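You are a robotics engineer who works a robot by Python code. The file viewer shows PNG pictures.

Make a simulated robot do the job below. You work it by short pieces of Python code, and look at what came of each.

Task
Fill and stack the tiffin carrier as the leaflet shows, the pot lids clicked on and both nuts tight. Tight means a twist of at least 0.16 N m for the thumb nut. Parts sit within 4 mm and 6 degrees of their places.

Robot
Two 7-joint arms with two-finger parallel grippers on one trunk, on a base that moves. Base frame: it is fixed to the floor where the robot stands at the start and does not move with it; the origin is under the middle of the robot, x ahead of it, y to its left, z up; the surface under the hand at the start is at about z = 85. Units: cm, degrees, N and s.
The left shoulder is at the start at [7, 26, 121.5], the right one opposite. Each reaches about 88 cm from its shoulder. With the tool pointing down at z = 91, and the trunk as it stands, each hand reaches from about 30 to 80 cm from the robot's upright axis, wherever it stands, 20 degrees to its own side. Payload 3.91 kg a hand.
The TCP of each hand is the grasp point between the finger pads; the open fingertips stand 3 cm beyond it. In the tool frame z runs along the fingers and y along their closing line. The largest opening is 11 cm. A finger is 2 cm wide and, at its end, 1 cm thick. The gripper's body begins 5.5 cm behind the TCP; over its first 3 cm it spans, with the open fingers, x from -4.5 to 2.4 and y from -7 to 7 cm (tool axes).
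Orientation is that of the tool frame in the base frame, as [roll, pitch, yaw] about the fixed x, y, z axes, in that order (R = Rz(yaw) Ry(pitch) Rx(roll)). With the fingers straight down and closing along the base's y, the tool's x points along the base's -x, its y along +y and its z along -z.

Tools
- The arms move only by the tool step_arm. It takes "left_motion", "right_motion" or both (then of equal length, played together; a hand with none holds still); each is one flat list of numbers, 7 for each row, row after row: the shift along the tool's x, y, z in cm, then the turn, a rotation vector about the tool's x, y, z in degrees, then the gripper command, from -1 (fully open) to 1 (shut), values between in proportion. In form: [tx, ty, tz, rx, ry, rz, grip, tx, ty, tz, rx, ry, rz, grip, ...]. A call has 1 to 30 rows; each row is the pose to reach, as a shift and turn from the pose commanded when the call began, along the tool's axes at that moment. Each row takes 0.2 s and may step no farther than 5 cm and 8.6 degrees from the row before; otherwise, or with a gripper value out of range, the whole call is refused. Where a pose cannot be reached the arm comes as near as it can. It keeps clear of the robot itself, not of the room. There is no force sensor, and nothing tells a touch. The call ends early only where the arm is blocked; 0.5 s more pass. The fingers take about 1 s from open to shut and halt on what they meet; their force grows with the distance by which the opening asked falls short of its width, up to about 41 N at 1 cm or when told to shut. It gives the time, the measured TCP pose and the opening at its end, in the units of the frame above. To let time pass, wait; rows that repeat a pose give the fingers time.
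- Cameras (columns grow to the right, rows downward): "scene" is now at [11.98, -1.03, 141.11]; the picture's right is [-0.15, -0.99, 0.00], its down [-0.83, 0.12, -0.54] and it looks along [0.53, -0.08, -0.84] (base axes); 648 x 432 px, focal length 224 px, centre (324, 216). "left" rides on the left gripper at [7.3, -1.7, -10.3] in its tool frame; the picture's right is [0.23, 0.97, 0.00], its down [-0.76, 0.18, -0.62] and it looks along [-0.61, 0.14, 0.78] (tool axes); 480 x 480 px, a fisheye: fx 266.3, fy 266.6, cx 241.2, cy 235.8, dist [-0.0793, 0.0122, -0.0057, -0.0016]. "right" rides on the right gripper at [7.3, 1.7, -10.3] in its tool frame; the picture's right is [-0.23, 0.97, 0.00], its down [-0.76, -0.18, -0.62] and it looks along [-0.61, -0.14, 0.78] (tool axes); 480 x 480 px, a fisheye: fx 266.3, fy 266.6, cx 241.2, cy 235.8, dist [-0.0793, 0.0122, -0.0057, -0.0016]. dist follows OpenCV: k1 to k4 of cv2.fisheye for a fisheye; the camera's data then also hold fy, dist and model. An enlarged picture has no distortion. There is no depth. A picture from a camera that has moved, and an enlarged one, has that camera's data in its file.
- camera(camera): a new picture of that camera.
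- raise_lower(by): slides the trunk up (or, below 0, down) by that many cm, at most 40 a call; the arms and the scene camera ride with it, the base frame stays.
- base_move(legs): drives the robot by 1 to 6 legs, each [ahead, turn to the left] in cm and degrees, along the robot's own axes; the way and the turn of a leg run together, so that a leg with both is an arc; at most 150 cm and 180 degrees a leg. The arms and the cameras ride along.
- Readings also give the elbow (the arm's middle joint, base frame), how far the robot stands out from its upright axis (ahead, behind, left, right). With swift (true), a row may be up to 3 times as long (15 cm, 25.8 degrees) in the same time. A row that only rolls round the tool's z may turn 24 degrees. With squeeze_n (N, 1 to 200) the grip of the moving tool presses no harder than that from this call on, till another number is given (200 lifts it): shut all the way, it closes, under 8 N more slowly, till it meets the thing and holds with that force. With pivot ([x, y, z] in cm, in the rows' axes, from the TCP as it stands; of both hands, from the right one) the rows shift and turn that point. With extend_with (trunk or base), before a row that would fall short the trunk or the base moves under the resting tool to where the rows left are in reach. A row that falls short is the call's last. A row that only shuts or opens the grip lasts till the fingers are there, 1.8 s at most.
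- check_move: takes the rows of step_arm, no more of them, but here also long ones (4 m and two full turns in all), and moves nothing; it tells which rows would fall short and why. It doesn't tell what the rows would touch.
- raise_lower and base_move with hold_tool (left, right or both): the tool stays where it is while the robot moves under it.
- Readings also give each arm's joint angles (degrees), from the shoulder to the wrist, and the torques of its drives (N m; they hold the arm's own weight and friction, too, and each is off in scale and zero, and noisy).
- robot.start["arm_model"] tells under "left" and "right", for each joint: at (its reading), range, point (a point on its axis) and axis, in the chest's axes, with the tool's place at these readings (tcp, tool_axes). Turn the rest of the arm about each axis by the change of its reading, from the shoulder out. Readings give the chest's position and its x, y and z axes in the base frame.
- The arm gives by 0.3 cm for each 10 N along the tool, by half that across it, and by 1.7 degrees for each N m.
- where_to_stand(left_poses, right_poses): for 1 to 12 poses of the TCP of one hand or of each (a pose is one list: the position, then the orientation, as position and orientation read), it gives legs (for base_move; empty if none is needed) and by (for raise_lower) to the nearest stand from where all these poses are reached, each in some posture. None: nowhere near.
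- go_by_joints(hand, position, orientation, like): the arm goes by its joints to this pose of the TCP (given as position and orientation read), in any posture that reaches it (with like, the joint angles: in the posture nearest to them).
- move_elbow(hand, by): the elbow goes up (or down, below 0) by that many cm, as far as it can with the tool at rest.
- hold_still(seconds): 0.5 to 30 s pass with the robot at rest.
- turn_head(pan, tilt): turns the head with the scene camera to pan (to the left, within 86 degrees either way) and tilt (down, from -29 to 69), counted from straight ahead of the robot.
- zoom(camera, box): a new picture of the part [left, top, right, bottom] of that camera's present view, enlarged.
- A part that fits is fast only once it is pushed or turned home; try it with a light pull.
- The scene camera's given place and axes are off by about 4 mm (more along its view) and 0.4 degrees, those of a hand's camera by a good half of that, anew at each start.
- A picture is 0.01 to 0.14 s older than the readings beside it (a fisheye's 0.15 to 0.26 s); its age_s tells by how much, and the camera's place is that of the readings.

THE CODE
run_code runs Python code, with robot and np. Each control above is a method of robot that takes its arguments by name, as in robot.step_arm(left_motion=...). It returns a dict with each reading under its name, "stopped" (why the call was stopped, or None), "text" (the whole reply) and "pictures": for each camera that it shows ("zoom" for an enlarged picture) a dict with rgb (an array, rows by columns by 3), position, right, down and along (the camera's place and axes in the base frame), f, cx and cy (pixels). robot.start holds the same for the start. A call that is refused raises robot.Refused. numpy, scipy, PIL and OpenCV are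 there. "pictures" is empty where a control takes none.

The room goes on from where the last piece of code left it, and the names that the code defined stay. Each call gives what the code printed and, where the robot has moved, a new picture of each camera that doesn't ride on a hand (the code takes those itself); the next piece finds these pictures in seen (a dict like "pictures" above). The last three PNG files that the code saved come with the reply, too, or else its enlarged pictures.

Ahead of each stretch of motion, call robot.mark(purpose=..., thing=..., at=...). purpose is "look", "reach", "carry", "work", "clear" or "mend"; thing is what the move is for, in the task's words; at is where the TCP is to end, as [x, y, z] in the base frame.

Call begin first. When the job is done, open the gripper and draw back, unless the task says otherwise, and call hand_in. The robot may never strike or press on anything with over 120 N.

Request:
begin()

```text
The code runs in /workdir/runs/start0.
t: 0.0
left_position: [36.11, 13.81, 119.47]
left_orientation: [180.0, 0.0, -179.8]
left_opening: 11.0
left_joint angles: [134.1, 24.5, -91.0, 128.1, -76.5, 41.9, -161.4]
left_joint torques: [14.3, 1.6, 6.48, -1.83, 0.1, 0.08, 0.14]
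left_elbow: [33.06, 38.75, 146.29]
right_position: [36.04, -13.94, 120.78]
right_orientation: [-179.9, -0.1, -179.9]
right_opening: 11.04
right_joint angles: [131.1, 24.1, -84.3, 126.4, -83.6, 43.3, -163.3]
right_joint torques: [19.51, -0.66, 7.0, -5.87, 0.03, 0.1, 0.04]
right_elbow: [33.86, -38.9, 145.41]
trunk travel left (down, up): [-72.5, 21.5]
robot x, y, heading: [0.25, -0.11, -0.1]
stands out: [41.5, 28.4, 45.0, 45.0]
chest position: [-0.04, 0.03, 121.58]
chest axes: [[1.0, 0.0, -0.0001], [0.0, 1.0, 0.0], [0.0001, 0.0, 1.0]]
head pan, tilt: [-8.4, 57.3]
at 0 s; pictures: scene
```

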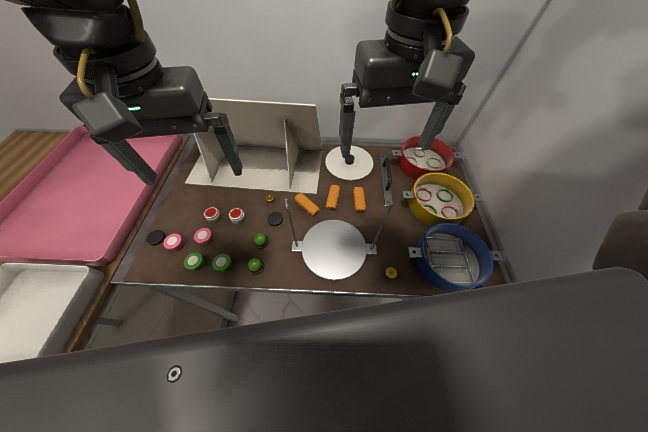

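```python
from PIL import Image
print(robot.start.keys())
print(robot.start['arm_model'])
print({k:v for k,v in robot.start['pictures']['scene'].items() if k!='rgb'})
def save(p,n): Image.fromarray(p['rgb']).save(n)
for i,b in enumerate([[130,90,330,230],[130,180,310,300],[270,130,510,300]]):
    r=robot.zoom(camera='scene',box=b)
    p=r['pictures']['zoom']; print(p['rgb'].shape, {k:v for k,v in p.items() if k!='rgb'})
    save(p,f'z{i}.png')
```

```text
dict_keys(['stopped', 'text', 't', 'left_position', 'left_orientation', 'left_opening', 'left_joint angles', 'left_joint torques', 'left_elbow', 'right_position', 'right_orientation', 'right_opening', 'right_joint angles', 'right_joint torques', 'right_elbow', 'trunk travel left (down, up)', 'robot x, y, heading', 'stands out', 'chest position', 'chest axes', 'head pan, tilt', 'pictures', 'arm_model'])
{'left': {'at': [134.06, 24.5, -90.98, 128.12, -76.48, 41.89, -161.45], 'range': [[-66.0, 170.0], [-23.0, 147.0], [-147.0, 147.0], [2.0, 144.0], [-84.0, 84.0], [-115.0, 115.0], [-172.0, 172.0]], 'point': [[6.98, 18.78, 0.01], [6.98, 26.02, 0.01], [14.4, 30.72, 7.19], [32.68, 38.89, 24.81], [31.17, 15.61, 22.86], [36.08, 13.96, 17.09], [36.08, 13.96, 11.59]], 'axis': [[0.0, -1.0, 0.0], [-0.6955, 0.0, 0.7185], [-0.6538, -0.4148, -0.6328], [0.6903, 0.0156, -0.7234], [-0.7057, 0.2352, -0.6683], [0.3167, 0.9485, -0.0006], [-0.0006, 0.0008, 1.0]], 'slides': [False, False, False, False, False, False, False], 'tcp': [36.09, 13.95, -1.91], 'tool_axes': [[-1.0, -0.0015, -0.0006], [-0.0015, 1.0, -0.0008], [0.0006, -0.0008, -1.0]]}, 'right': {'at': [131.08, 24.14, -84.28, 126.38, -83.65, 43.31, -163.26], 'range': [[-66.0, 170.0], [-23.0, 147.0], [-147.0, 147.0], [2.0, 144.0], [-84.0, 84.0], [-115.0, 115.0], [-172.0, 172.0]], 'point':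 [[6.98, -18.78, 0.01], [6.98, -26.01, 0.01], [14.79, -30.66, 6.82], [33.76, -38.67, 23.77], [30.96, -15.43, 24.04], [36.05, -13.89, 18.4], [36.05, -13.89, 12.9]], 'axis': [[0.0, -1.0, 0.0], [0.6573, 0.0, -0.7537], [0.6878, -0.4089, 0.5998], [-0.6847, -0.091, 0.7231], [0.6968, 0.2093, 0.6861], [-0.2882, 0.9576, 0.0006], [0.0, 0.0006, -1.0]], 'slides': [False, False, False, False, False, False, False], 'tcp': [36.05, -13.88, -0.6], 'tool_axes': [[-1.0, -0.0002, 0.0], [-0.0002, 1.0, 0.0006], [0.0, 0.0006, -1.0]]}}
{'position': array([ 11.98,  -1.03, 141.11]), 'right': array([-0.1467, -0.9892,  0.    ]), 'down': array([-0.8329,  0.1235, -0.5394]), 'along': array([ 0.5336, -0.0792, -0.842 ]), 'f': 223.7, 'cx': 324.0, 'cy': 216.0, 'age_s': 0.052}
(432, 648, 3) {'position': array([ 11.98,  -1.03, 141.11]), 'right': array([-0.1467, -0.9892,  0.    ]), 'down': array([-0.8329,  0.1235, -0.5394]), 'along': array([ 0.5336, -0.0792, -0.842 ]), 'f': 690.2, 'cx': 614.1, 'cy': 388.8, 'age_s': 0.052}
(432, 648, 3) {'position': array([ 11.98,  -1.03, 141.11]), 'right': array([-0.1467, -0.9892,  0.    ]), 'down': array([-0.8329,  0.1235, -0.5394]), 'along': array([ 0.5336, -0.0792, -0.842 ]), 'f': 805.2, 'cx': 698.4, 'cy': 129.6, 'age_s': 0.052}
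(432, 648, 3) {'position': array([ 11.98,  -1.03, 141.11]), 'right': array([-0.1467, -0.9892,  0.    ]), 'down': array([-0.8329,  0.1235, -0.5394]), 'along': array([ 0.5336, -0.0792, -0.842 ]), 'f': 568.4, 'cx': 156.3, 'cy': 218.5, 'age_s': 0.052}
at 0 s; pictures: z0.png, z1.png, z2.png
```

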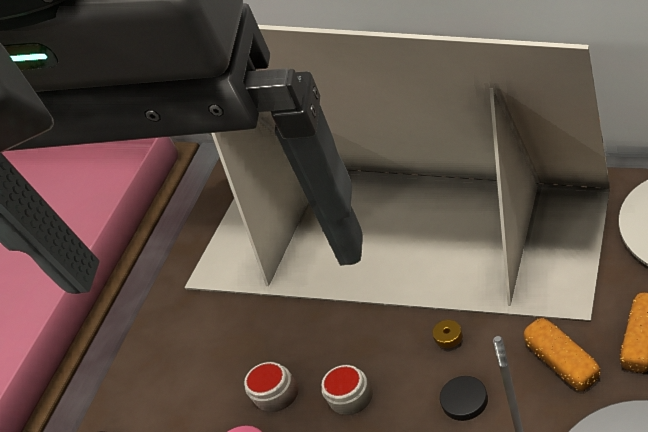

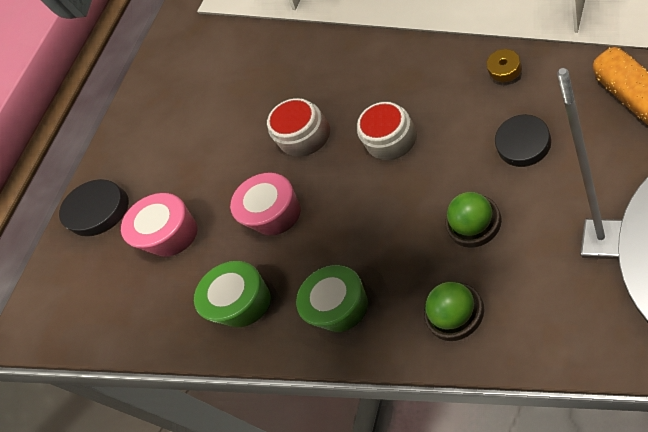

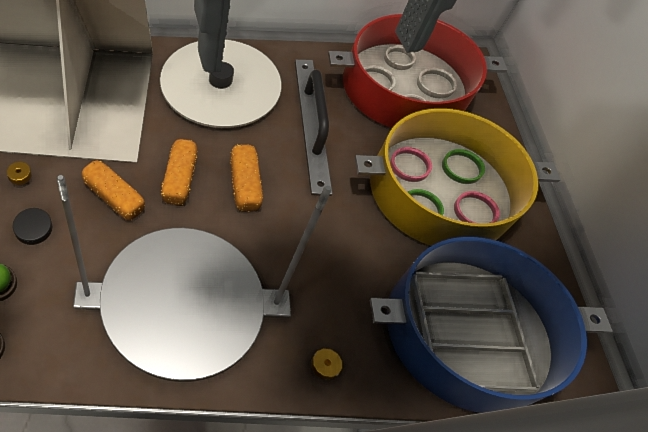

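```python
for c in ['left','right']:
    r=robot.camera(camera=c); p=r['pictures'][c]; print({k:v for k,v in p.items() if k!='rgb'})
    Image.fromarray(p['rgb']).resize((960,960),Image.LANCZOS).save(c+'.png')
r=robot.camera(camera='scene'); p=r['pictures']['scene']
Image.fromarray(p['rgb']).resize((1296,864),Image.LANCZOS).save('s.png')
```

```text
{'position': array([ 28.66,  12.22, 129.8 ]), 'right': array([-2.289e-01,  9.735e-01, -7.000e-04]), 'down': array([0.7605, 0.1792, 0.6242]), 'along': array([ 0.6077,  0.1423, -0.7813]), 'f': 266.3, 'cx': 241.2, 'cy': 235.8, 'fy': 266.6, 'dist': array([-0.0793,  0.0122, -0.0057, -0.0016]), 'model': 'fisheye', 'age_s': 0.191}
{'position': array([ 28.82, -12.1 , 131.25]), 'right': array([2.261e-01, 9.741e-01, 6.000e-04]), 'down': array([ 0.7628, -0.1774,  0.6218]), 'along': array([ 0.6058, -0.1401, -0.7831]), 'f': 266.3, 'cx': 241.2, 'cy': 235.8, 'fy': 266.6, 'dist': array([-0.0793,  0.0122, -0.0057, -0.0016]), 'model': 'fisheye', 'age_s': 0.243}
at 0 s; pictures: left.png, right.png, s.png
```

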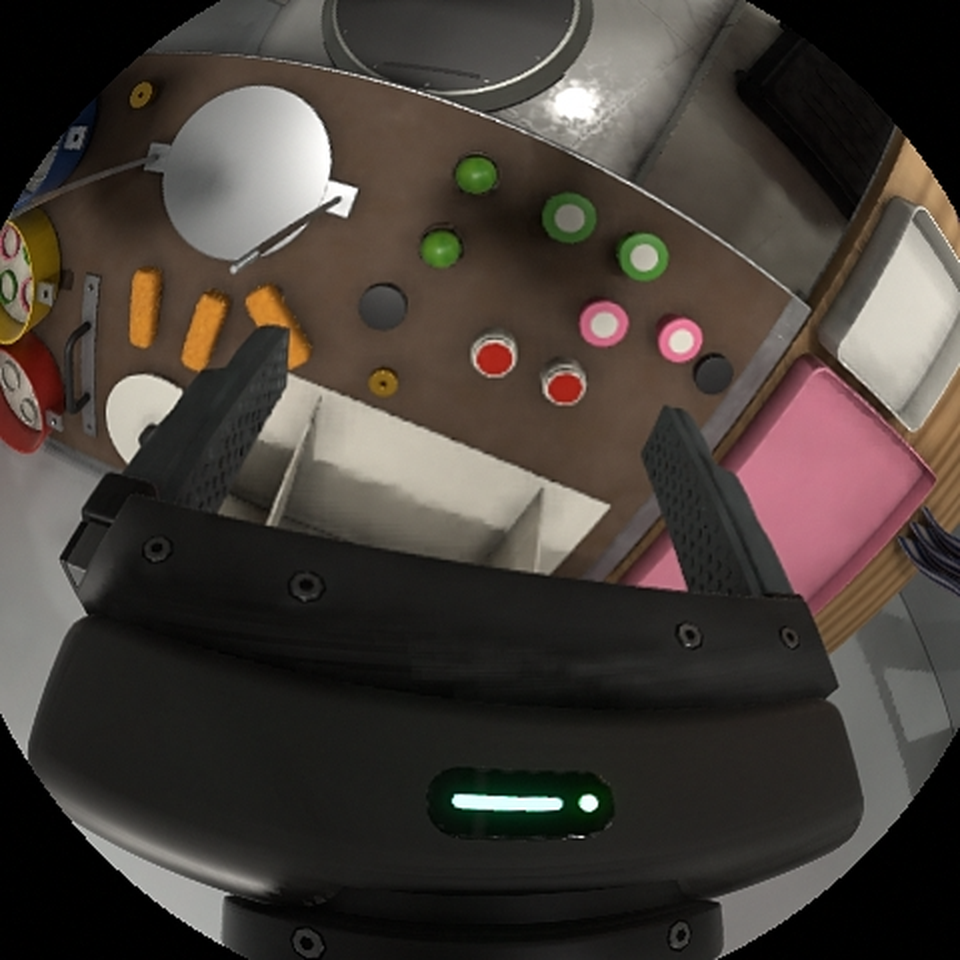

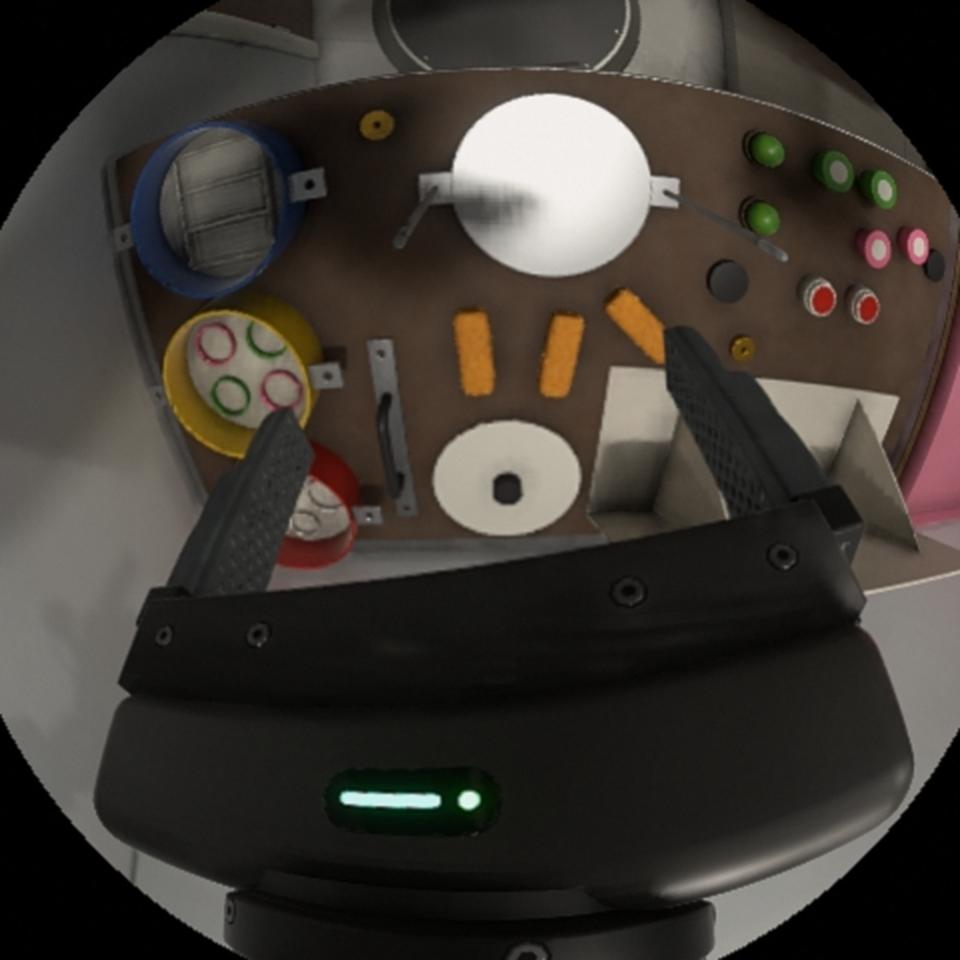

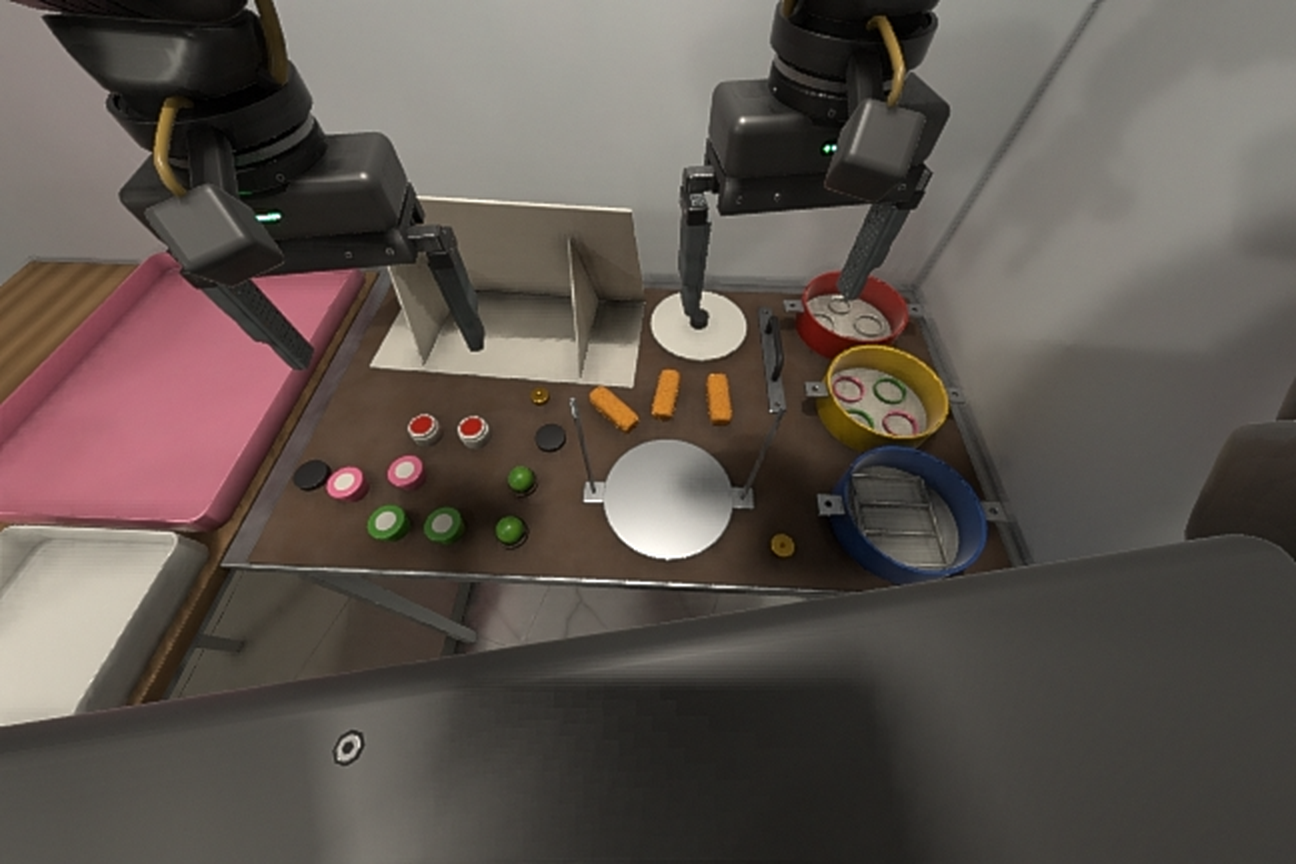

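```python
import cv2, pickle
from scipy.spatial.transform import Rotation as Rot
np.set_printoptions(precision=2,suppress=True,linewidth=160)
def ray(p,u,v):
    if p.get('model')=='fisheye':
        K=np.array([[p['f'],0,p['cx']],[0,p['fy'],p['cy']],[0,0,1]])
        xd=(u-p['cx'])/p['f']; yd=(v-p['cy'])/p['fy']; td=np.hypot(xd,yd); k=p['dist']; t=td
        for _ in range(30):
            t=t-(t*(1+k[0]*t**2+k[1]*t**4+k[2]*t**6+k[3]*t**8)-td)/(1+3*k[0]*t**2+5*k[1]*t**4+7*k[2]*t**6+9*k[3]*t**8)
        s=np.sin(t)/max(td,1e-9)
        d=xd*s*p['right']+yd*s*p['down']+np.cos(t)*p['along']
    else:
        d=(u-p['cx'])/p['f']*p['right']+(v-p['cy'])/p.get('fy',p['f'])*p['down']+p['along']
    return np.array(p['position'],float),d/np.linalg.norm(d)
def onz(p,u,v,z):
    o,d=ray(p,u,v); return o+d*(z-o[2])/d[2]
def proj(p,X):
    X=np.asarray(X,float)-p['position']; x=X@p['right']; y=X@p['down']; z=X@p['along']
    if p.get('model')=='fisheye':
        r=np.hypot(x,y); t=np.arctan2(r,z); k=p['dist']; td=t*(1+k[0]*t**2+k[1]*t**4+k[2]*t**6+k[3]*t**8)
        return np.stack([p['cx']+p['f']*td*x/r,p['cy']+p['fy']*td*y/r],-1)
    return np.stack([p['cx']+p['f']*x/z,p['cy']+p.get('fy',p['f'])*y/z],-1)
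def tri(obs):
    A=np.zeros((3,3));b=np.zeros(3);rs=[ray(*o) for o in obs]
    for o,d in rs:
        M=np.eye(3)-np.outer(d,d);A+=M;b+=M@o
    X=np.linalg.solve(A,b)
    return X,np.array([np.linalg.norm(np.cross(X-o,d)) for o,d in rs])
S0=robot.camera(camera='scene')['pictures']['scene'];L0=robot.camera(camera='left')['pictures']['left'];R0=robot.camera(camera='right')['pictures']['right']
pts={'nutR':((783,545),(141,95),(377,124)),'nutL':((540,395),(384,383),(742,349)),'rodL':((574,401),(234,269),(783,257)),
'standFR':((633,386),None,(611,368)),'standFL':((371,366),(609,507),(897,397)),'rodR':((781,410),None,(399,243)),'green1':((387,522),(642,257),(881,188)),'standBR':((645,301),None,(589,512))}
for k,v in pts.items():
    obs=[(p,q[0]/2,q[1]/2) for p,q in zip((S0,L0,R0),v) if q]
    print(k,*tri(obs))
for k,q in dict(tabFL=(222,566),tabBR=(922,288),tabFR=(1022,566),standBR=(645,301),wallcorner=(913,288),tabB=(700,283)).items(): print(k,onz(S0,q[0]/2,q[1]/2,85))
for z in [95,98,100,102,105]: print(z,onz(S0,631/2,210/2,z),onz(S0,420/2,198/2,z))
```

```text
nutR [ 26.57 -19.69  88.37] [0.43 0.35 0.36]
nutL [53.36  8.66 88.32] [0.68 0.32 0.47]
rodL [ 37.12   2.07 107.56] [0.42 0.27 0.23]
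standFR [52.88 -5.21 88.98] [0.48 0.48]
standFL [63.49 34.65 87.49] [0.76 0.22 0.59]
rodR [ 33.46 -16.71 107.93] [0.27 0.27]
green1 [35.84 26.8  89.72] [0.58 0.11 0.56]
standBR [69.11 -9.31 90.27] [0.54 0.54]
tabFL [35.68 49.27 85.  ]
tabBR [ 71.74 -61.87  85.  ]
tabFR [ 21.01 -49.62  85.  ]
standBR [75.83 -9.95 85.  ]
wallcorner [ 71.98 -60.2   85.  ]
tabB [ 79.24 -20.96  85.  ]
95 [88.45 -9.29 95.  ] [97.96 28.64 95.  ]
98 [83.47 -8.75 98.  ] [92.37 26.71 98.  ]
100 [ 80.15  -8.39 100.  ] [ 88.64  25.43 100.  ]
102 [ 76.84  -8.04 102.  ] [ 84.91  24.14 102.  ]
105 [ 71.86  -7.5  105.  ] [ 79.31  22.21 105.  ]
at 0 s; pictures: none, as the robot has not moved
```

```python
def zoom(cam,box,name=None,scale=1):
    p=robot.zoom(camera=cam,box=box)['pictures']['zoom']
    if name:
        im=Image.fromarray(p['rgb'])
        if scale!=1: im=im.resize((int(im.width*scale),int(im.height*scale)),Image.LANCZOS)
        im.save(name+'.png')
    return p
Za=zoom('scene',[290,80,440,180],'a',1.5)
Zb=zoom('scene',[400,60,580,180],'b',1.5)
Zc=zoom('right',[260,160,480,380],'c',1.5)
print(Zc['rgb'].shape,{k:v for k,v in Zc.items() if k!='rgb'})
```

```text
(480, 480, 3) {'position': array([ 28.82, -12.1 , 131.25]), 'right': array([0.23, 0.97, 0.  ]), 'down': array([ 0.76, -0.18,  0.62]), 'along': array([ 0.61, -0.14, -0.78]), 'f': 182.1, 'cx': 89.4, 'cy': 89.4, 'age_s': 0.243}
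at 0 s; pictures: a.png, b.png, c.png
```

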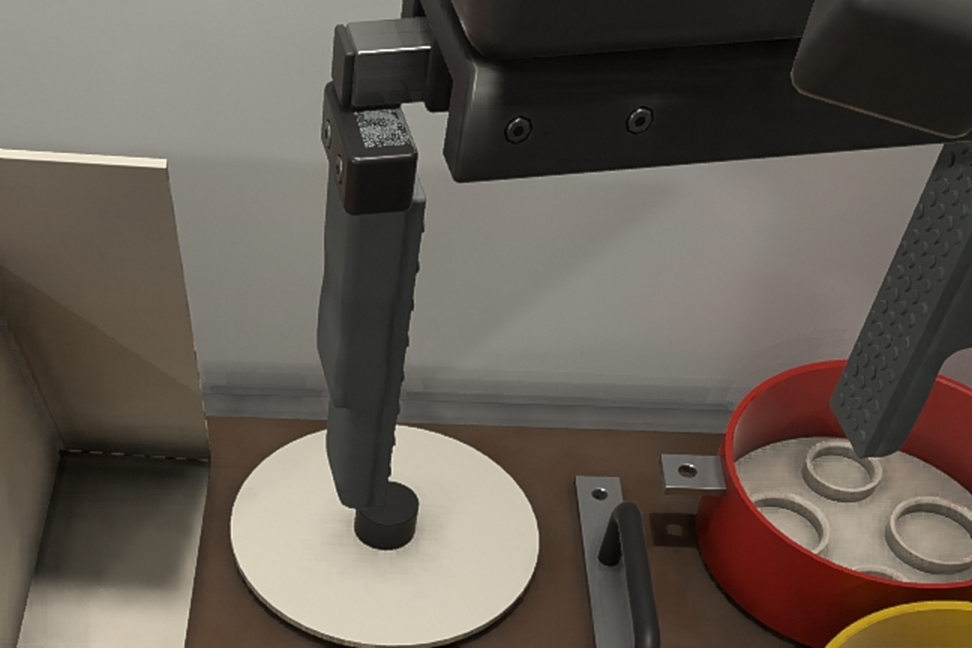

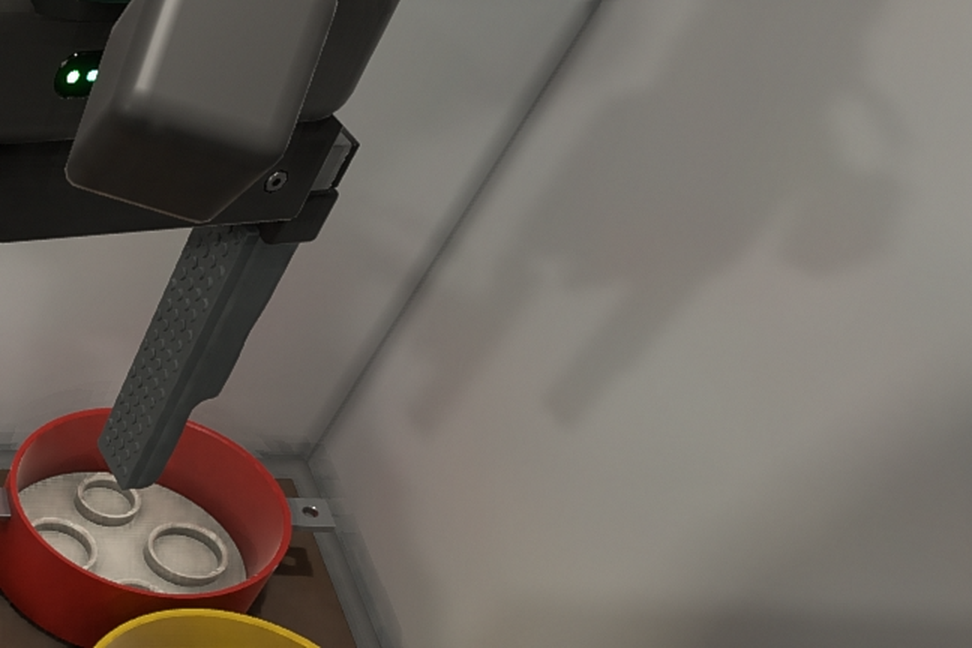

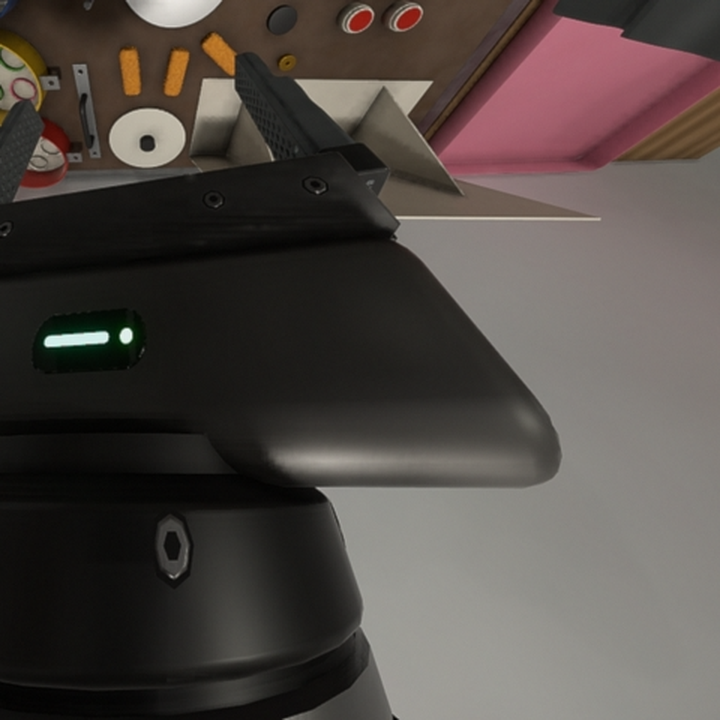

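```python
def plane_ray(p,a,b,p2,c):
    o,d1=ray(p,*a);_,d2=ray(p,*b);n=np.cross(d1,d2);o2,d=ray(p2,*c)
    return o2+d*((o-o2)@n)/(d@n)
print('TR',plane_ray(Zc,(400/1.5,217/1.5),(600/1.5,217/1.5),Za,(166/1.5,159/1.5)))
print('TL',plane_ray(S0,(420/2,198/2),(631/2,210/2),Zc,(600/1.5,217/1.5)))
for z in (85,87):
  print('BR',onz(Za,208/1.5,460/1.5,z),'wall',onz(Za,300/1.5,390/1.5,z),onz(Za,700/1.5,405/1.5,z),'mat',onz(Za,300/1.5,419/1.5,z),onz(Za,700/1.5,432/1.5,z),'corner',onz(Zb,310/1.5,455/1.5,z))
Zd=zoom('left',[0,0,240,240],'a',2)
Ze=zoom('left',[160,40,400,280],'b',2)
Zf=zoom('right',[40,40,280,280],'c',2)
```

```text
TR [ 47.81  -4.92 119.58]
TL [ 50.98  14.49 120.5 ]
BR [75.6  -9.76 85.  ] wall [ 80.75 -15.96  85.  ] [ 76.02 -38.77  85.  ] mat [ 78.24 -15.52  85.  ] [ 73.78 -38.02  85.  ] corner [ 71.8  -60.48  85.  ]
BR [73.33 -9.45 87.  ] wall [ 78.3  -15.43  87.  ] [ 73.74 -37.43  87.  ] mat [ 75.88 -15.    87.  ] [ 71.58 -36.7   87.  ] corner [ 69.67 -58.36  87.  ]
at 0 s; pictures: a.png, b.png, c.png
```

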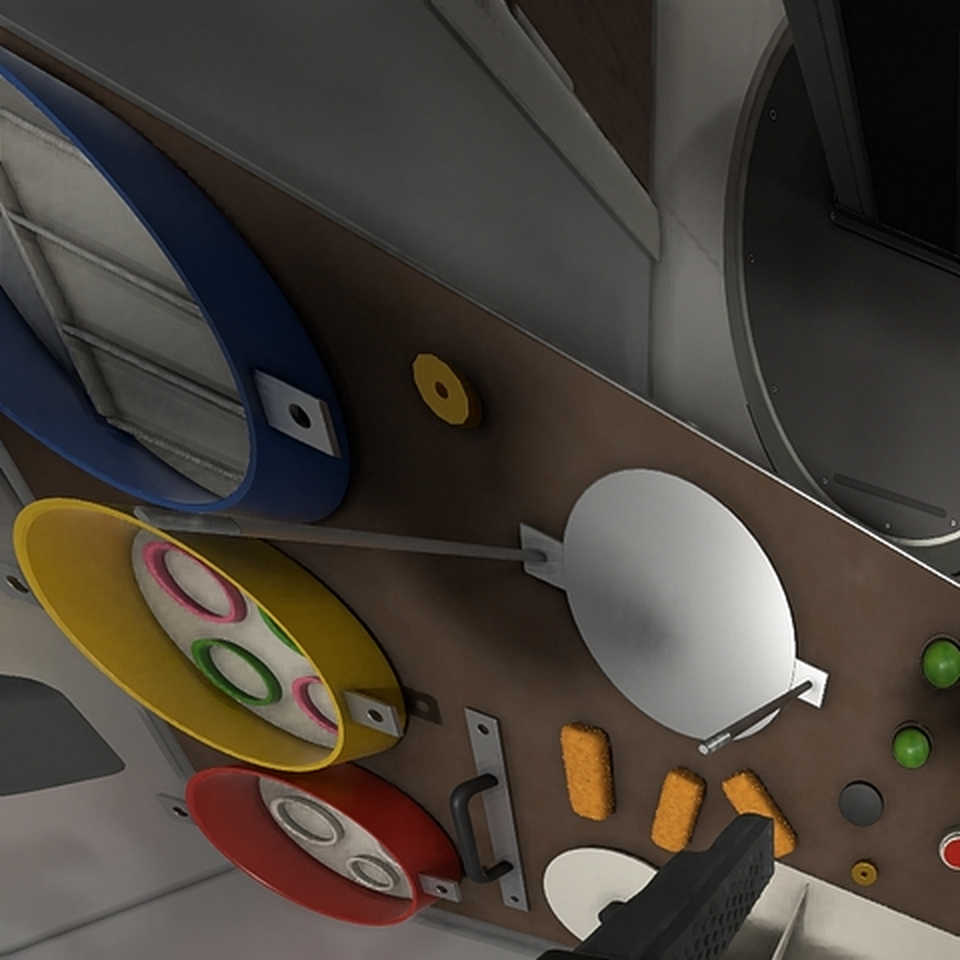

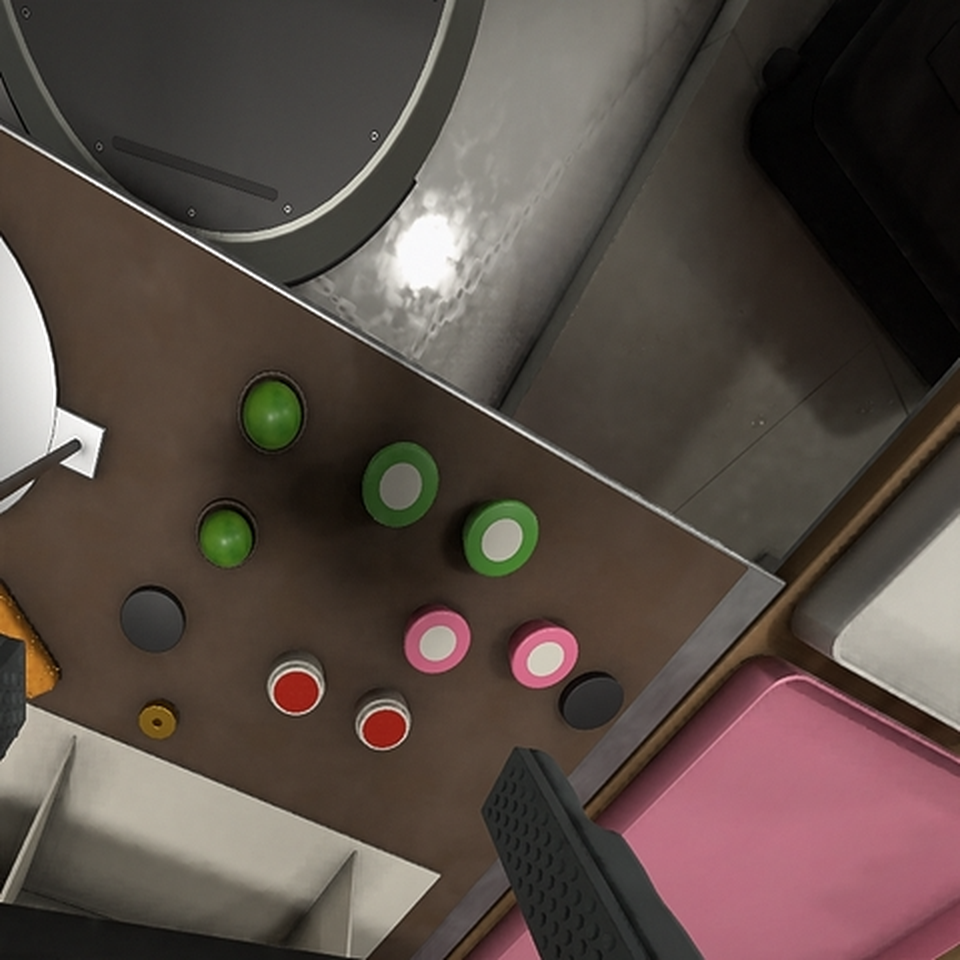

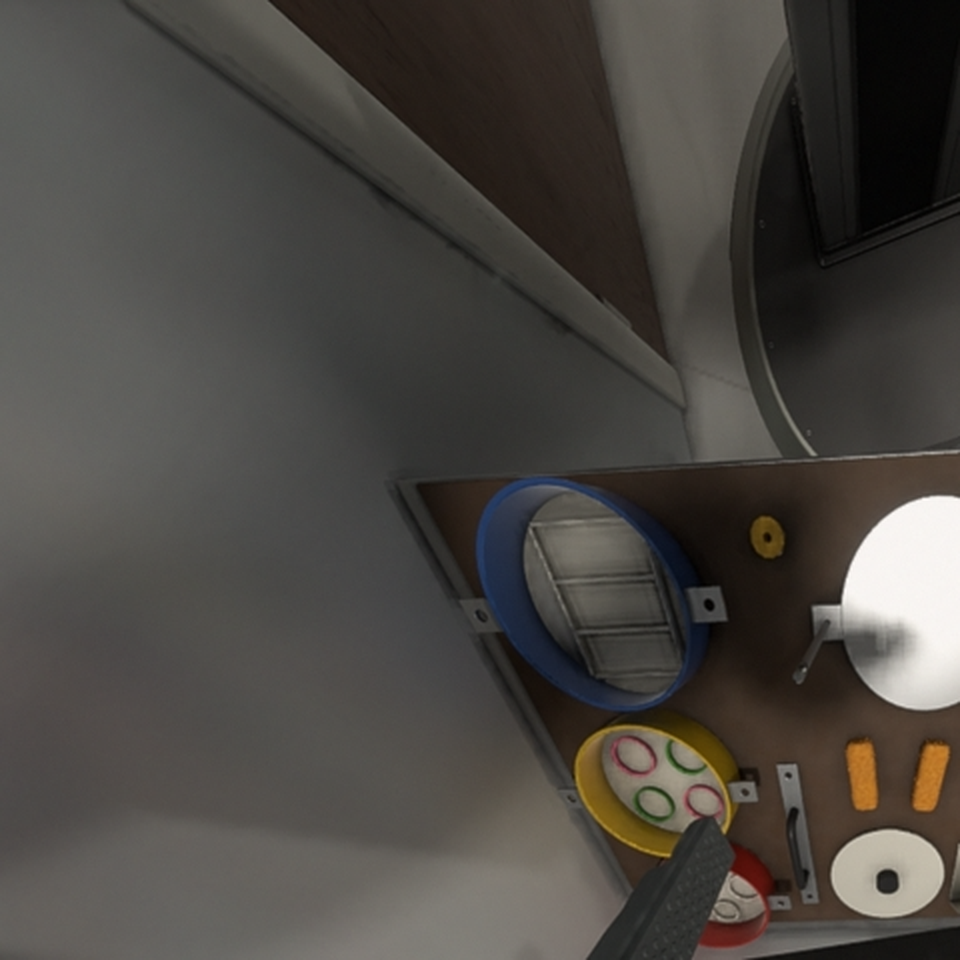

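```python
for z in (85.3,86.5):
    FR=onz(S0,633/2,386/2,z);FL=onz(S0,371/2,366/2,z);BR=onz(S0,645/2,301/2,z)
    FR2=onz(R0,611/2,368/2,z);FL2=onz(R0,897/2,397/2,z);BR2=onz(R0,589/2,512/2,z);FL3=onz(L0,609/2,507/2,z)
    print(FR,FL,BR,FR2,FL2,BR2,FL3)
    e=(FL2-FR2);W=np.linalg.norm(e);e/=W
    o,d=ray(Zc,600/1.5,217/1.5); TL=o+d*((FL2-o)@e)/(d@e); print('W',W,e,'TL',TL,'TR',TL-W*e, proj(S0,TL-W*e)*2)
```

```text
[56.27 -5.2  85.3 ] [66.68 36.67 85.3 ] [75.49 -9.9  85.3 ] [54.52 -4.98 85.3 ] [64.53 36.26 85.3 ] [73.26 -9.29 85.3 ] [65.01 35.82 85.3 ]
W 42.436103863909096 [0.24 0.97 0.  ] TL [ 68.35  35.33 112.07] TR [ 58.33  -5.91 112.07] [630.15 219.48]
[55.32 -5.11 86.5 ] [65.51 35.86 86.5 ] [74.13 -9.71 86.5 ] [53.85 -5.17 86.5 ] [63.6 35.  86.5] [72.1  -9.36 86.5 ] [64.03 35.19 86.5 ]
W 41.32787046593976 [0.24 0.97 0.  ] TL [ 67.31  34.09 112.57] TR [ 57.56  -6.07 112.57] [632.36 219.13]
at 0 s; pictures: none, as the robot has not moved
```

```python
def RPY(o): return Rot.from_euler('xyz',o,degrees=True)
def DOWN(yaw,pitch=0,roll=0): return RPY([180+roll,pitch,yaw])
CMD={h:[np.array(robot.start[h+'_position'],float),RPY(robot.start[h+'_orientation']),-1.0] for h in ('left','right')}
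LAST=dict(robot.start)
def G(w): return float(np.clip(1-w/5.5,-1,1))
def rows_from(h,poses):
    p0,R0_,_=CMD[h]; out=[]
    for p,R,g in poses:
        out+=list(R0_.inv().apply(np.asarray(p)-p0))+list((R0_.inv()*R).as_rotvec(degrees=True))+[g]
    return [float(round(x,4)) for x in out]
def plan(h,wps,v=4.0,w=8.0,blend=4.0,ease=True,start=None,nmin=1):
    # wps: (pos,R,grip[,vmax]) ; None keeps the former value
    cur=list(start or CMD[h]); P=[cur]; V=[]
    for wp in wps:
        cur=[cur[0] if wp[0] is None else np.array(wp[0],float),cur[1] if wp[1] is None else wp[1],cur[2] if wp[2] is None else wp[2]]
        P.append(cur); V.append(wp[3] if len(wp)>3 else v)
    def lerp(a,b,t): return [a[0]+(b[0]-a[0])*t,a[1]*Rot.from_rotvec((a[1].inv()*b[1]).as_rotvec()*t),a[2]+(b[2]-a[2])*t]
    L=[max(np.linalg.norm(P[i+1][0]-P[i][0]),1e-6) for i in range(len(V))]
    bl=blend if hasattr(blend,'__len__') else [blend]*(len(V)-1)
    f0=[0]+[min(bl[i-1]/L[i],0.5) for i in range(1,len(V))]; f1=[min(bl[i]/L[i],0.5) for i in range(len(V)-1)]+[0]
    D=[];Vs=[]
    for i in range(len(V)):
        for t in np.linspace(f0[i],1-f1[i],40): D.append(lerp(P[i],P[i+1],t));Vs.append(V[i])
        if i<len(V)-1 and f1[i]>0:
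            a=lerp(P[i],P[i+1],1-f1[i]);b=lerp(P[i+1],P[i+2],f0[i+1])
            for t in np.linspace(0,1,20): D.append(lerp(lerp(a,P[i+1],t),lerp(P[i+1],b,t),t));Vs.append(V[i]+(V[i+1]-V[i])*t)
    s=[0]
    for i in range(1,len(D)):
        s.append(s[-1]+max(np.linalg.norm(D[i][0]-D[i-1][0])/Vs[i],np.degrees((D[i-1][1].inv()*D[i][1]).magnitude())/w,abs(D[i][2]-D[i-1][2])/0.5,1e-9))
    s=np.array(s);T=s[-1]
    if ease and T>1.0:
        n=max(int(np.ceil(T+1.0)),nmin); wt=np.ones(n); wt[0]=0.55; wt[-1]=0.45
    else: n=max(int(np.ceil(T)),nmin,1); wt=np.ones(n)
    ss=np.cumsum(wt)/wt.sum()*T; out=[]
    for x in ss:
        i=min(max(np.searchsorted(s,x),1),len(s)-1); out.append(lerp(D[i-1],D[i],min(1,(x-s[i-1])/(s[i]-s[i-1]))))
    out[-1]=P[-1]
    return out
def meas(h,r=None):
    r=r or LAST; return np.array(r[h+'_position'],float),RPY(r[h+'_orientation'])
def report(r,hs):
    for h in hs:
        p,R=meas(h,r); print(f"t={r['t']} {h} pos",p,'ori',r[h+'_orientation'],'open',r[h+'_opening'],'err',p-CMD[h][0],(R*CMD[h][1].inv()).as_rotvec(degrees=True),'J',r[h+'_joint angles'],'STOP:'+str(r['stopped']) if r['stopped'] else '')
def run(left=None,right=None,quiet=False,**kw):
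    global LAST
    pl={h:list(x) for h,x in (('left',left),('right',right)) if x}
    n=max(len(x) for x in pl.values())
    for h in pl: pl[h]+= [pl[h][-1]]*(n-len(pl[h]))
    for i in range(0,n,30):
        args={h+'_motion':rows_from(h,x[i:i+30]) for h,x in pl.items()}
        r=robot.step_arm(**args,**kw); LAST=r
        for h,x in pl.items(): CMD[h]=list(x[i:i+30][-1])
        if r['stopped']:
            report(r,pl); print(r['text']); raise RuntimeError('stopped')
    if not quiet: report(r,pl)
    return r
def check(h,poses):
    k=max(1,int(np.ceil(len(poses)/30))); ps=poses[::-1][::k][::-1]
    r=robot.check_move(**{h+'_motion':rows_from(h,ps)}); return r
def relcam(p,h,r):
    P,R=meas(h,r); return {k:(R.inv().apply(p[k]-P) if k=='position' else R.inv().apply(p[k])) for k in ('position','right','down','along')}
CAMREL={'left':relcam(L0,'left',robot.start),'right':relcam(R0,'right',robot.start)}
print(CAMREL)
def simcam(h,P,R):
    c=dict(L0); c.update({k:(R.apply(v)+P if k=='position' else R.apply(v)) for k,v in CAMREL[h].items()}); return c
corn=np.array([[58,-6,113.3],[68,35.3,113.3],[85,31.5,86],[75,-9.7,86]])
for P,yaw,pit in [((68,12,122),-14,0),((68,12,126),-14,0),((70,10,126),-27,0),((66,12,124),-25,10)]:
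    c=simcam('left',np.array(P),DOWN(yaw,pit)); print(P,c['position'],proj(c,corn).round().tolist())
pl=plan('left',[((50,14,124),DOWN(260),None),((68,12,125),DOWN(340),None)])
print(len(pl)); print(check('left',pl)['text'])
```

```text
{'left': {'position': array([  7.46,  -1.56, -10.33]), 'right': array([0.23, 0.97, 0.  ]), 'down': array([-0.76,  0.18, -0.62]), 'along': array([-0.61,  0.14,  0.78])}, 'right': {'position': array([  7.24,   1.83, -10.46]), 'right': array([-0.23,  0.97, -0.  ]), 'down': array([-0.76, -0.18, -0.62]), 'along': array([-0.61, -0.14,  0.78])}}
(68, 12, 122) [ 75.61  11.71 132.33] [[399.0, 250.0], [26.0, 184.0], [129.0, 32.0], [360.0, 77.0]]
(68, 12, 126) [ 75.61  11.71 136.33] [[387.0, 229.0], [45.0, 168.0], [137.0, 33.0], [352.0, 75.0]]
(70, 10, 126) [ 77.35   8.01 136.33] [[393.0, 216.0], [58.0, 220.0], [117.0, 70.0], [335.0, 62.0]]
(66, 12, 124) [ 74.94   9.56 132.88] [[422.0, 187.0], [45.0, 174.0], [120.0, 17.0], [361.0, 21.0]]
21
left hand would fall short: row 18, 19, 20, 21 (row 18: joint 3 at its end (1 is at the shoulder); short by 2.0 cm and 8.0 degrees; the last pose is in reach with the trunk moved by 15.0 cm; with extend_with the robot looks for a place from which the rows are in reach)
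at 0 s; pictures: scene
```

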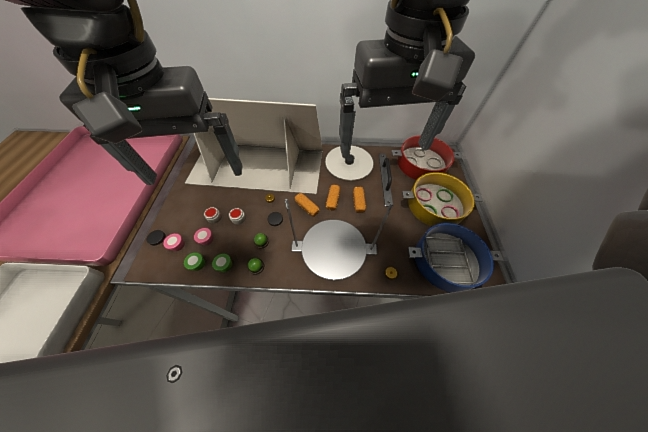

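```python
for P,yaw,pit in [((68,12,121),340,0),((68,12,122),340,-8),((70,12,123),340,-12),((66,12,122),340,0),((68,14,122),320,-6)]:
    c=simcam('left',np.array(P),DOWN(yaw,pit)); print(P,c['position'],DOWN(yaw,pit).apply([0,0,1]),proj(c,corn).round().tolist())
    pl=plan('left',[((50,14,123),DOWN(260),None),(P,DOWN(yaw,pit),None)])
    print(check('left',pl)['text'])
```

```text
(68, 12, 121) [ 75.54  10.92 131.33] [-0. -0. -1.] [[415.0, 243.0], [29.0, 207.0], [119.0, 44.0], [358.0, 66.0]]
left hand would fall short: row 19, 20, 21 (row 19: joint 3 at its end (1 is at the shoulder); short by 1.9 cm and 8.0 degrees; the last pose is in reach with the trunk moved by 15.0 cm; with extend_with the robot looks for a place from which the rows are in reach)
(68, 12, 122) [ 74.12  11.44 133.27] [ 0.13 -0.05 -0.99] [[408.0, 248.0], [30.0, 217.0], [118.0, 68.0], [346.0, 87.0]]
every row is in reach
(70, 12, 123) [ 75.37  11.71 134.65] [ 0.2  -0.07 -0.98] [[399.0, 264.0], [38.0, 236.0], [120.0, 89.0], [340.0, 108.0]]
every row is in reach
(66, 12, 122) [ 73.54  10.92 132.33] [-0. -0. -1.] [[415.0, 223.0], [27.0, 188.0], [120.0, 36.0], [355.0, 56.0]]
left hand would fall short: row 19, 20, 21 (row 19: joint 3 at its end (1 is at the shoulder); short by 0.7 cm and 3.0 degrees; the last pose is in reach with the trunk moved by 10.0 cm; with extend_with the robot looks for a place from which the rows are in reach)
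(68, 14, 122) [ 73.86  11.13 133.05] [ 0.08 -0.07 -0.99] [[446.0, 183.0], [72.0, 264.0], [111.0, 98.0], [335.0, 45.0]]
left hand would fall short: row 18, 19 (row 18: joint 3 at its end (1 is at the shoulder); short by 0.5 cm and 1.0 degrees; the last pose is in reach with the trunk moved by 5.0 cm; with extend_with the robot looks for a place from which the rows are in reach)
at 0 s; pictures: scene
```

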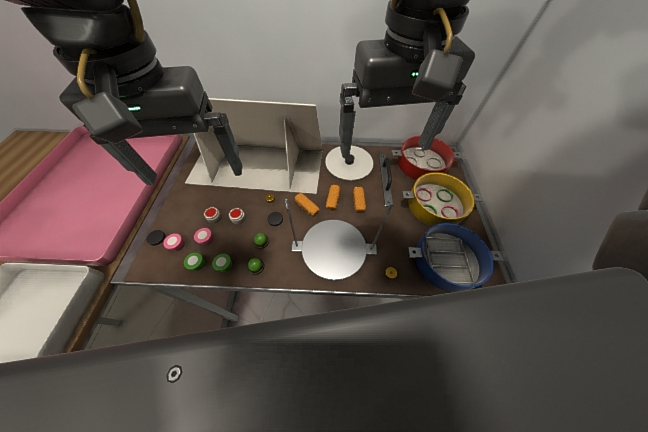

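```python
LM={'nutR':(783,545,86.5),'nutL':(540,395,86.5),'rodLb':(594,492,86),'rodRb':(742,497,86),
'blueL':(828,504,90),'blueR':(994,511,90),'yelL':(815,389,90),'yelR':(955,395,90),'redL':(793,306,90),'redR':(914,310,90),
'barF':(769,314,85.5),'barN':(776,404,85.5),'knob':(699,318,87.5),'g1':(387,522,88),'g2':(443,525,88),'p1':(345,483,88),'p2':(405,470,88),
'pot1':(423,426,88.5),'pot2':(472,428,88.5),'lid1':(311,474,86),'lid2':(550,436,86),'lime1':(521,478,86.7),'lime2':(510,529,86.7),
'f1':(614,409,86.5),'f2':(666,394,86.5),'f3':(719,398,86.5)}
LM={k:onz(S0,v[0]/2,v[1]/2,v[2]) for k,v in LM.items()}
LM['rodLt']=np.array([37.8,2.0,106.5]);LM['rodRt']=np.array([34,-16.9,106.5])
for k,v in LM.items(): print(k,v)
def zoomat(cam,X,half=40,base=None):
    base=base or robot.camera(camera=cam)['pictures'][cam]
    u,v=proj(base,X); H,W=base['rgb'].shape[:2]
    hw=half*W/H
    if not(0<u<W and 0<v<H): return None
    u=np.clip(u,hw,W-hw);v=np.clip(v,half,H-half)
    return robot.zoom(camera=cam,box=[int(u-hw),int(v-half),int(u+hw),int(v+half)])['pictures']['zoom']
VIEWS={}
def survey(name,cam,keys,half=40):
    base=robot.camera(camera=cam)['pictures'][cam]
    V={'cam':cam,'base':base,'z':{},'reading':dict((k,v) for k,v in LAST.items() if k!='pictures')}
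    for k in keys:
        try: z=zoomat(cam,LM[k],half if cam!='scene' else 30,base)
        except Exception as e: z=None
        if z is not None: V['z'][k]=z
    VIEWS[name]=V; return V
import time
t=time.time()
for n,c in (('S0','scene'),('L0','left'),('R0','right')): survey(n,c,LM.keys())
print(time.time()-t)
def sheet(name,fn,keys=None,rad=3.2,sz=200,cols=7):
    V=VIEWS[name]; tiles=[]
    for k in (keys or V['z']):
        if k not in V['z']: continue
        z=V['z'][k]; c=proj(z,LM[k]); r=rad*z['f']/((LM[k]-z['position'])@z['along'])
        M=np.array([[sz/2/r,0,sz/2-c[0]*sz/2/r],[0,sz/2/r,sz/2-c[1]*sz/2/r]])
        t=cv2.warpAffine(z['rgb'],M,(sz,sz),flags=cv2.INTER_CUBIC); cv2.putText(t,k,(3,14),0,0.5,(255,255,0),1); cv2.circle(t,(sz//2,sz//2),1,(0,255,255),-1); tiles.append(t)
    while len(tiles)%cols: tiles.append(np.zeros_like(tiles[0]))
    Image.fromarray(np.vstack([np.hstack(tiles[i:i+cols]) for i in range(0,len(tiles),cols)])).save(fn+'.png')
sheet('S0','a');sheet('L0','b');sheet('R0','c')
```

```text
nutR [ 27.55 -20.37  86.5 ]
nutL [55.67  9.2  86.5 ]
rodLb [38.48  2.39 86.  ]
rodRb [ 34.84 -17.14  86.  ]
blueL [ 30.72 -26.19  90.  ]
blueR [ 26.87 -45.88  90.  ]
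yelL [ 48.13 -30.8   90.  ]
yelR [ 44.14 -50.27  90.  ]
redL [ 65.35 -33.22  90.  ]
redR [ 61.52 -52.59  90.  ]
barF [ 68.69 -31.17  85.5 ]
barN [ 49.39 -26.48  85.5 ]
knob [ 67.46 -18.03  87.5 ]
g1 [37.22 28.18 88.  ]
g2 [35.79 21.22 88.  ]
p1 [43.61 34.52 88.  ]
p2 [44.44 27.   88.  ]
pot1 [50.96 25.23 88.5 ]
pot2 [49.61 18.38 88.5 ]
lid1 [46.92 40.8  86.  ]
lid2 [48.31  7.99 86.  ]
lime1 [41.66 11.96 86.7 ]
lime2 [34.58 13.31 86.7 ]
f1 [51.39 -1.73 86.5 ]
f2 [53.03 -9.91 86.5 ]
f3 [ 51.09 -17.77  86.5 ]
rodLt [ 37.8   2.  106.5]
rodRt [ 34.  -16.9 106.5]
34.97508192062378
at 0 s; pictures: a.png, b.png, c.png
```

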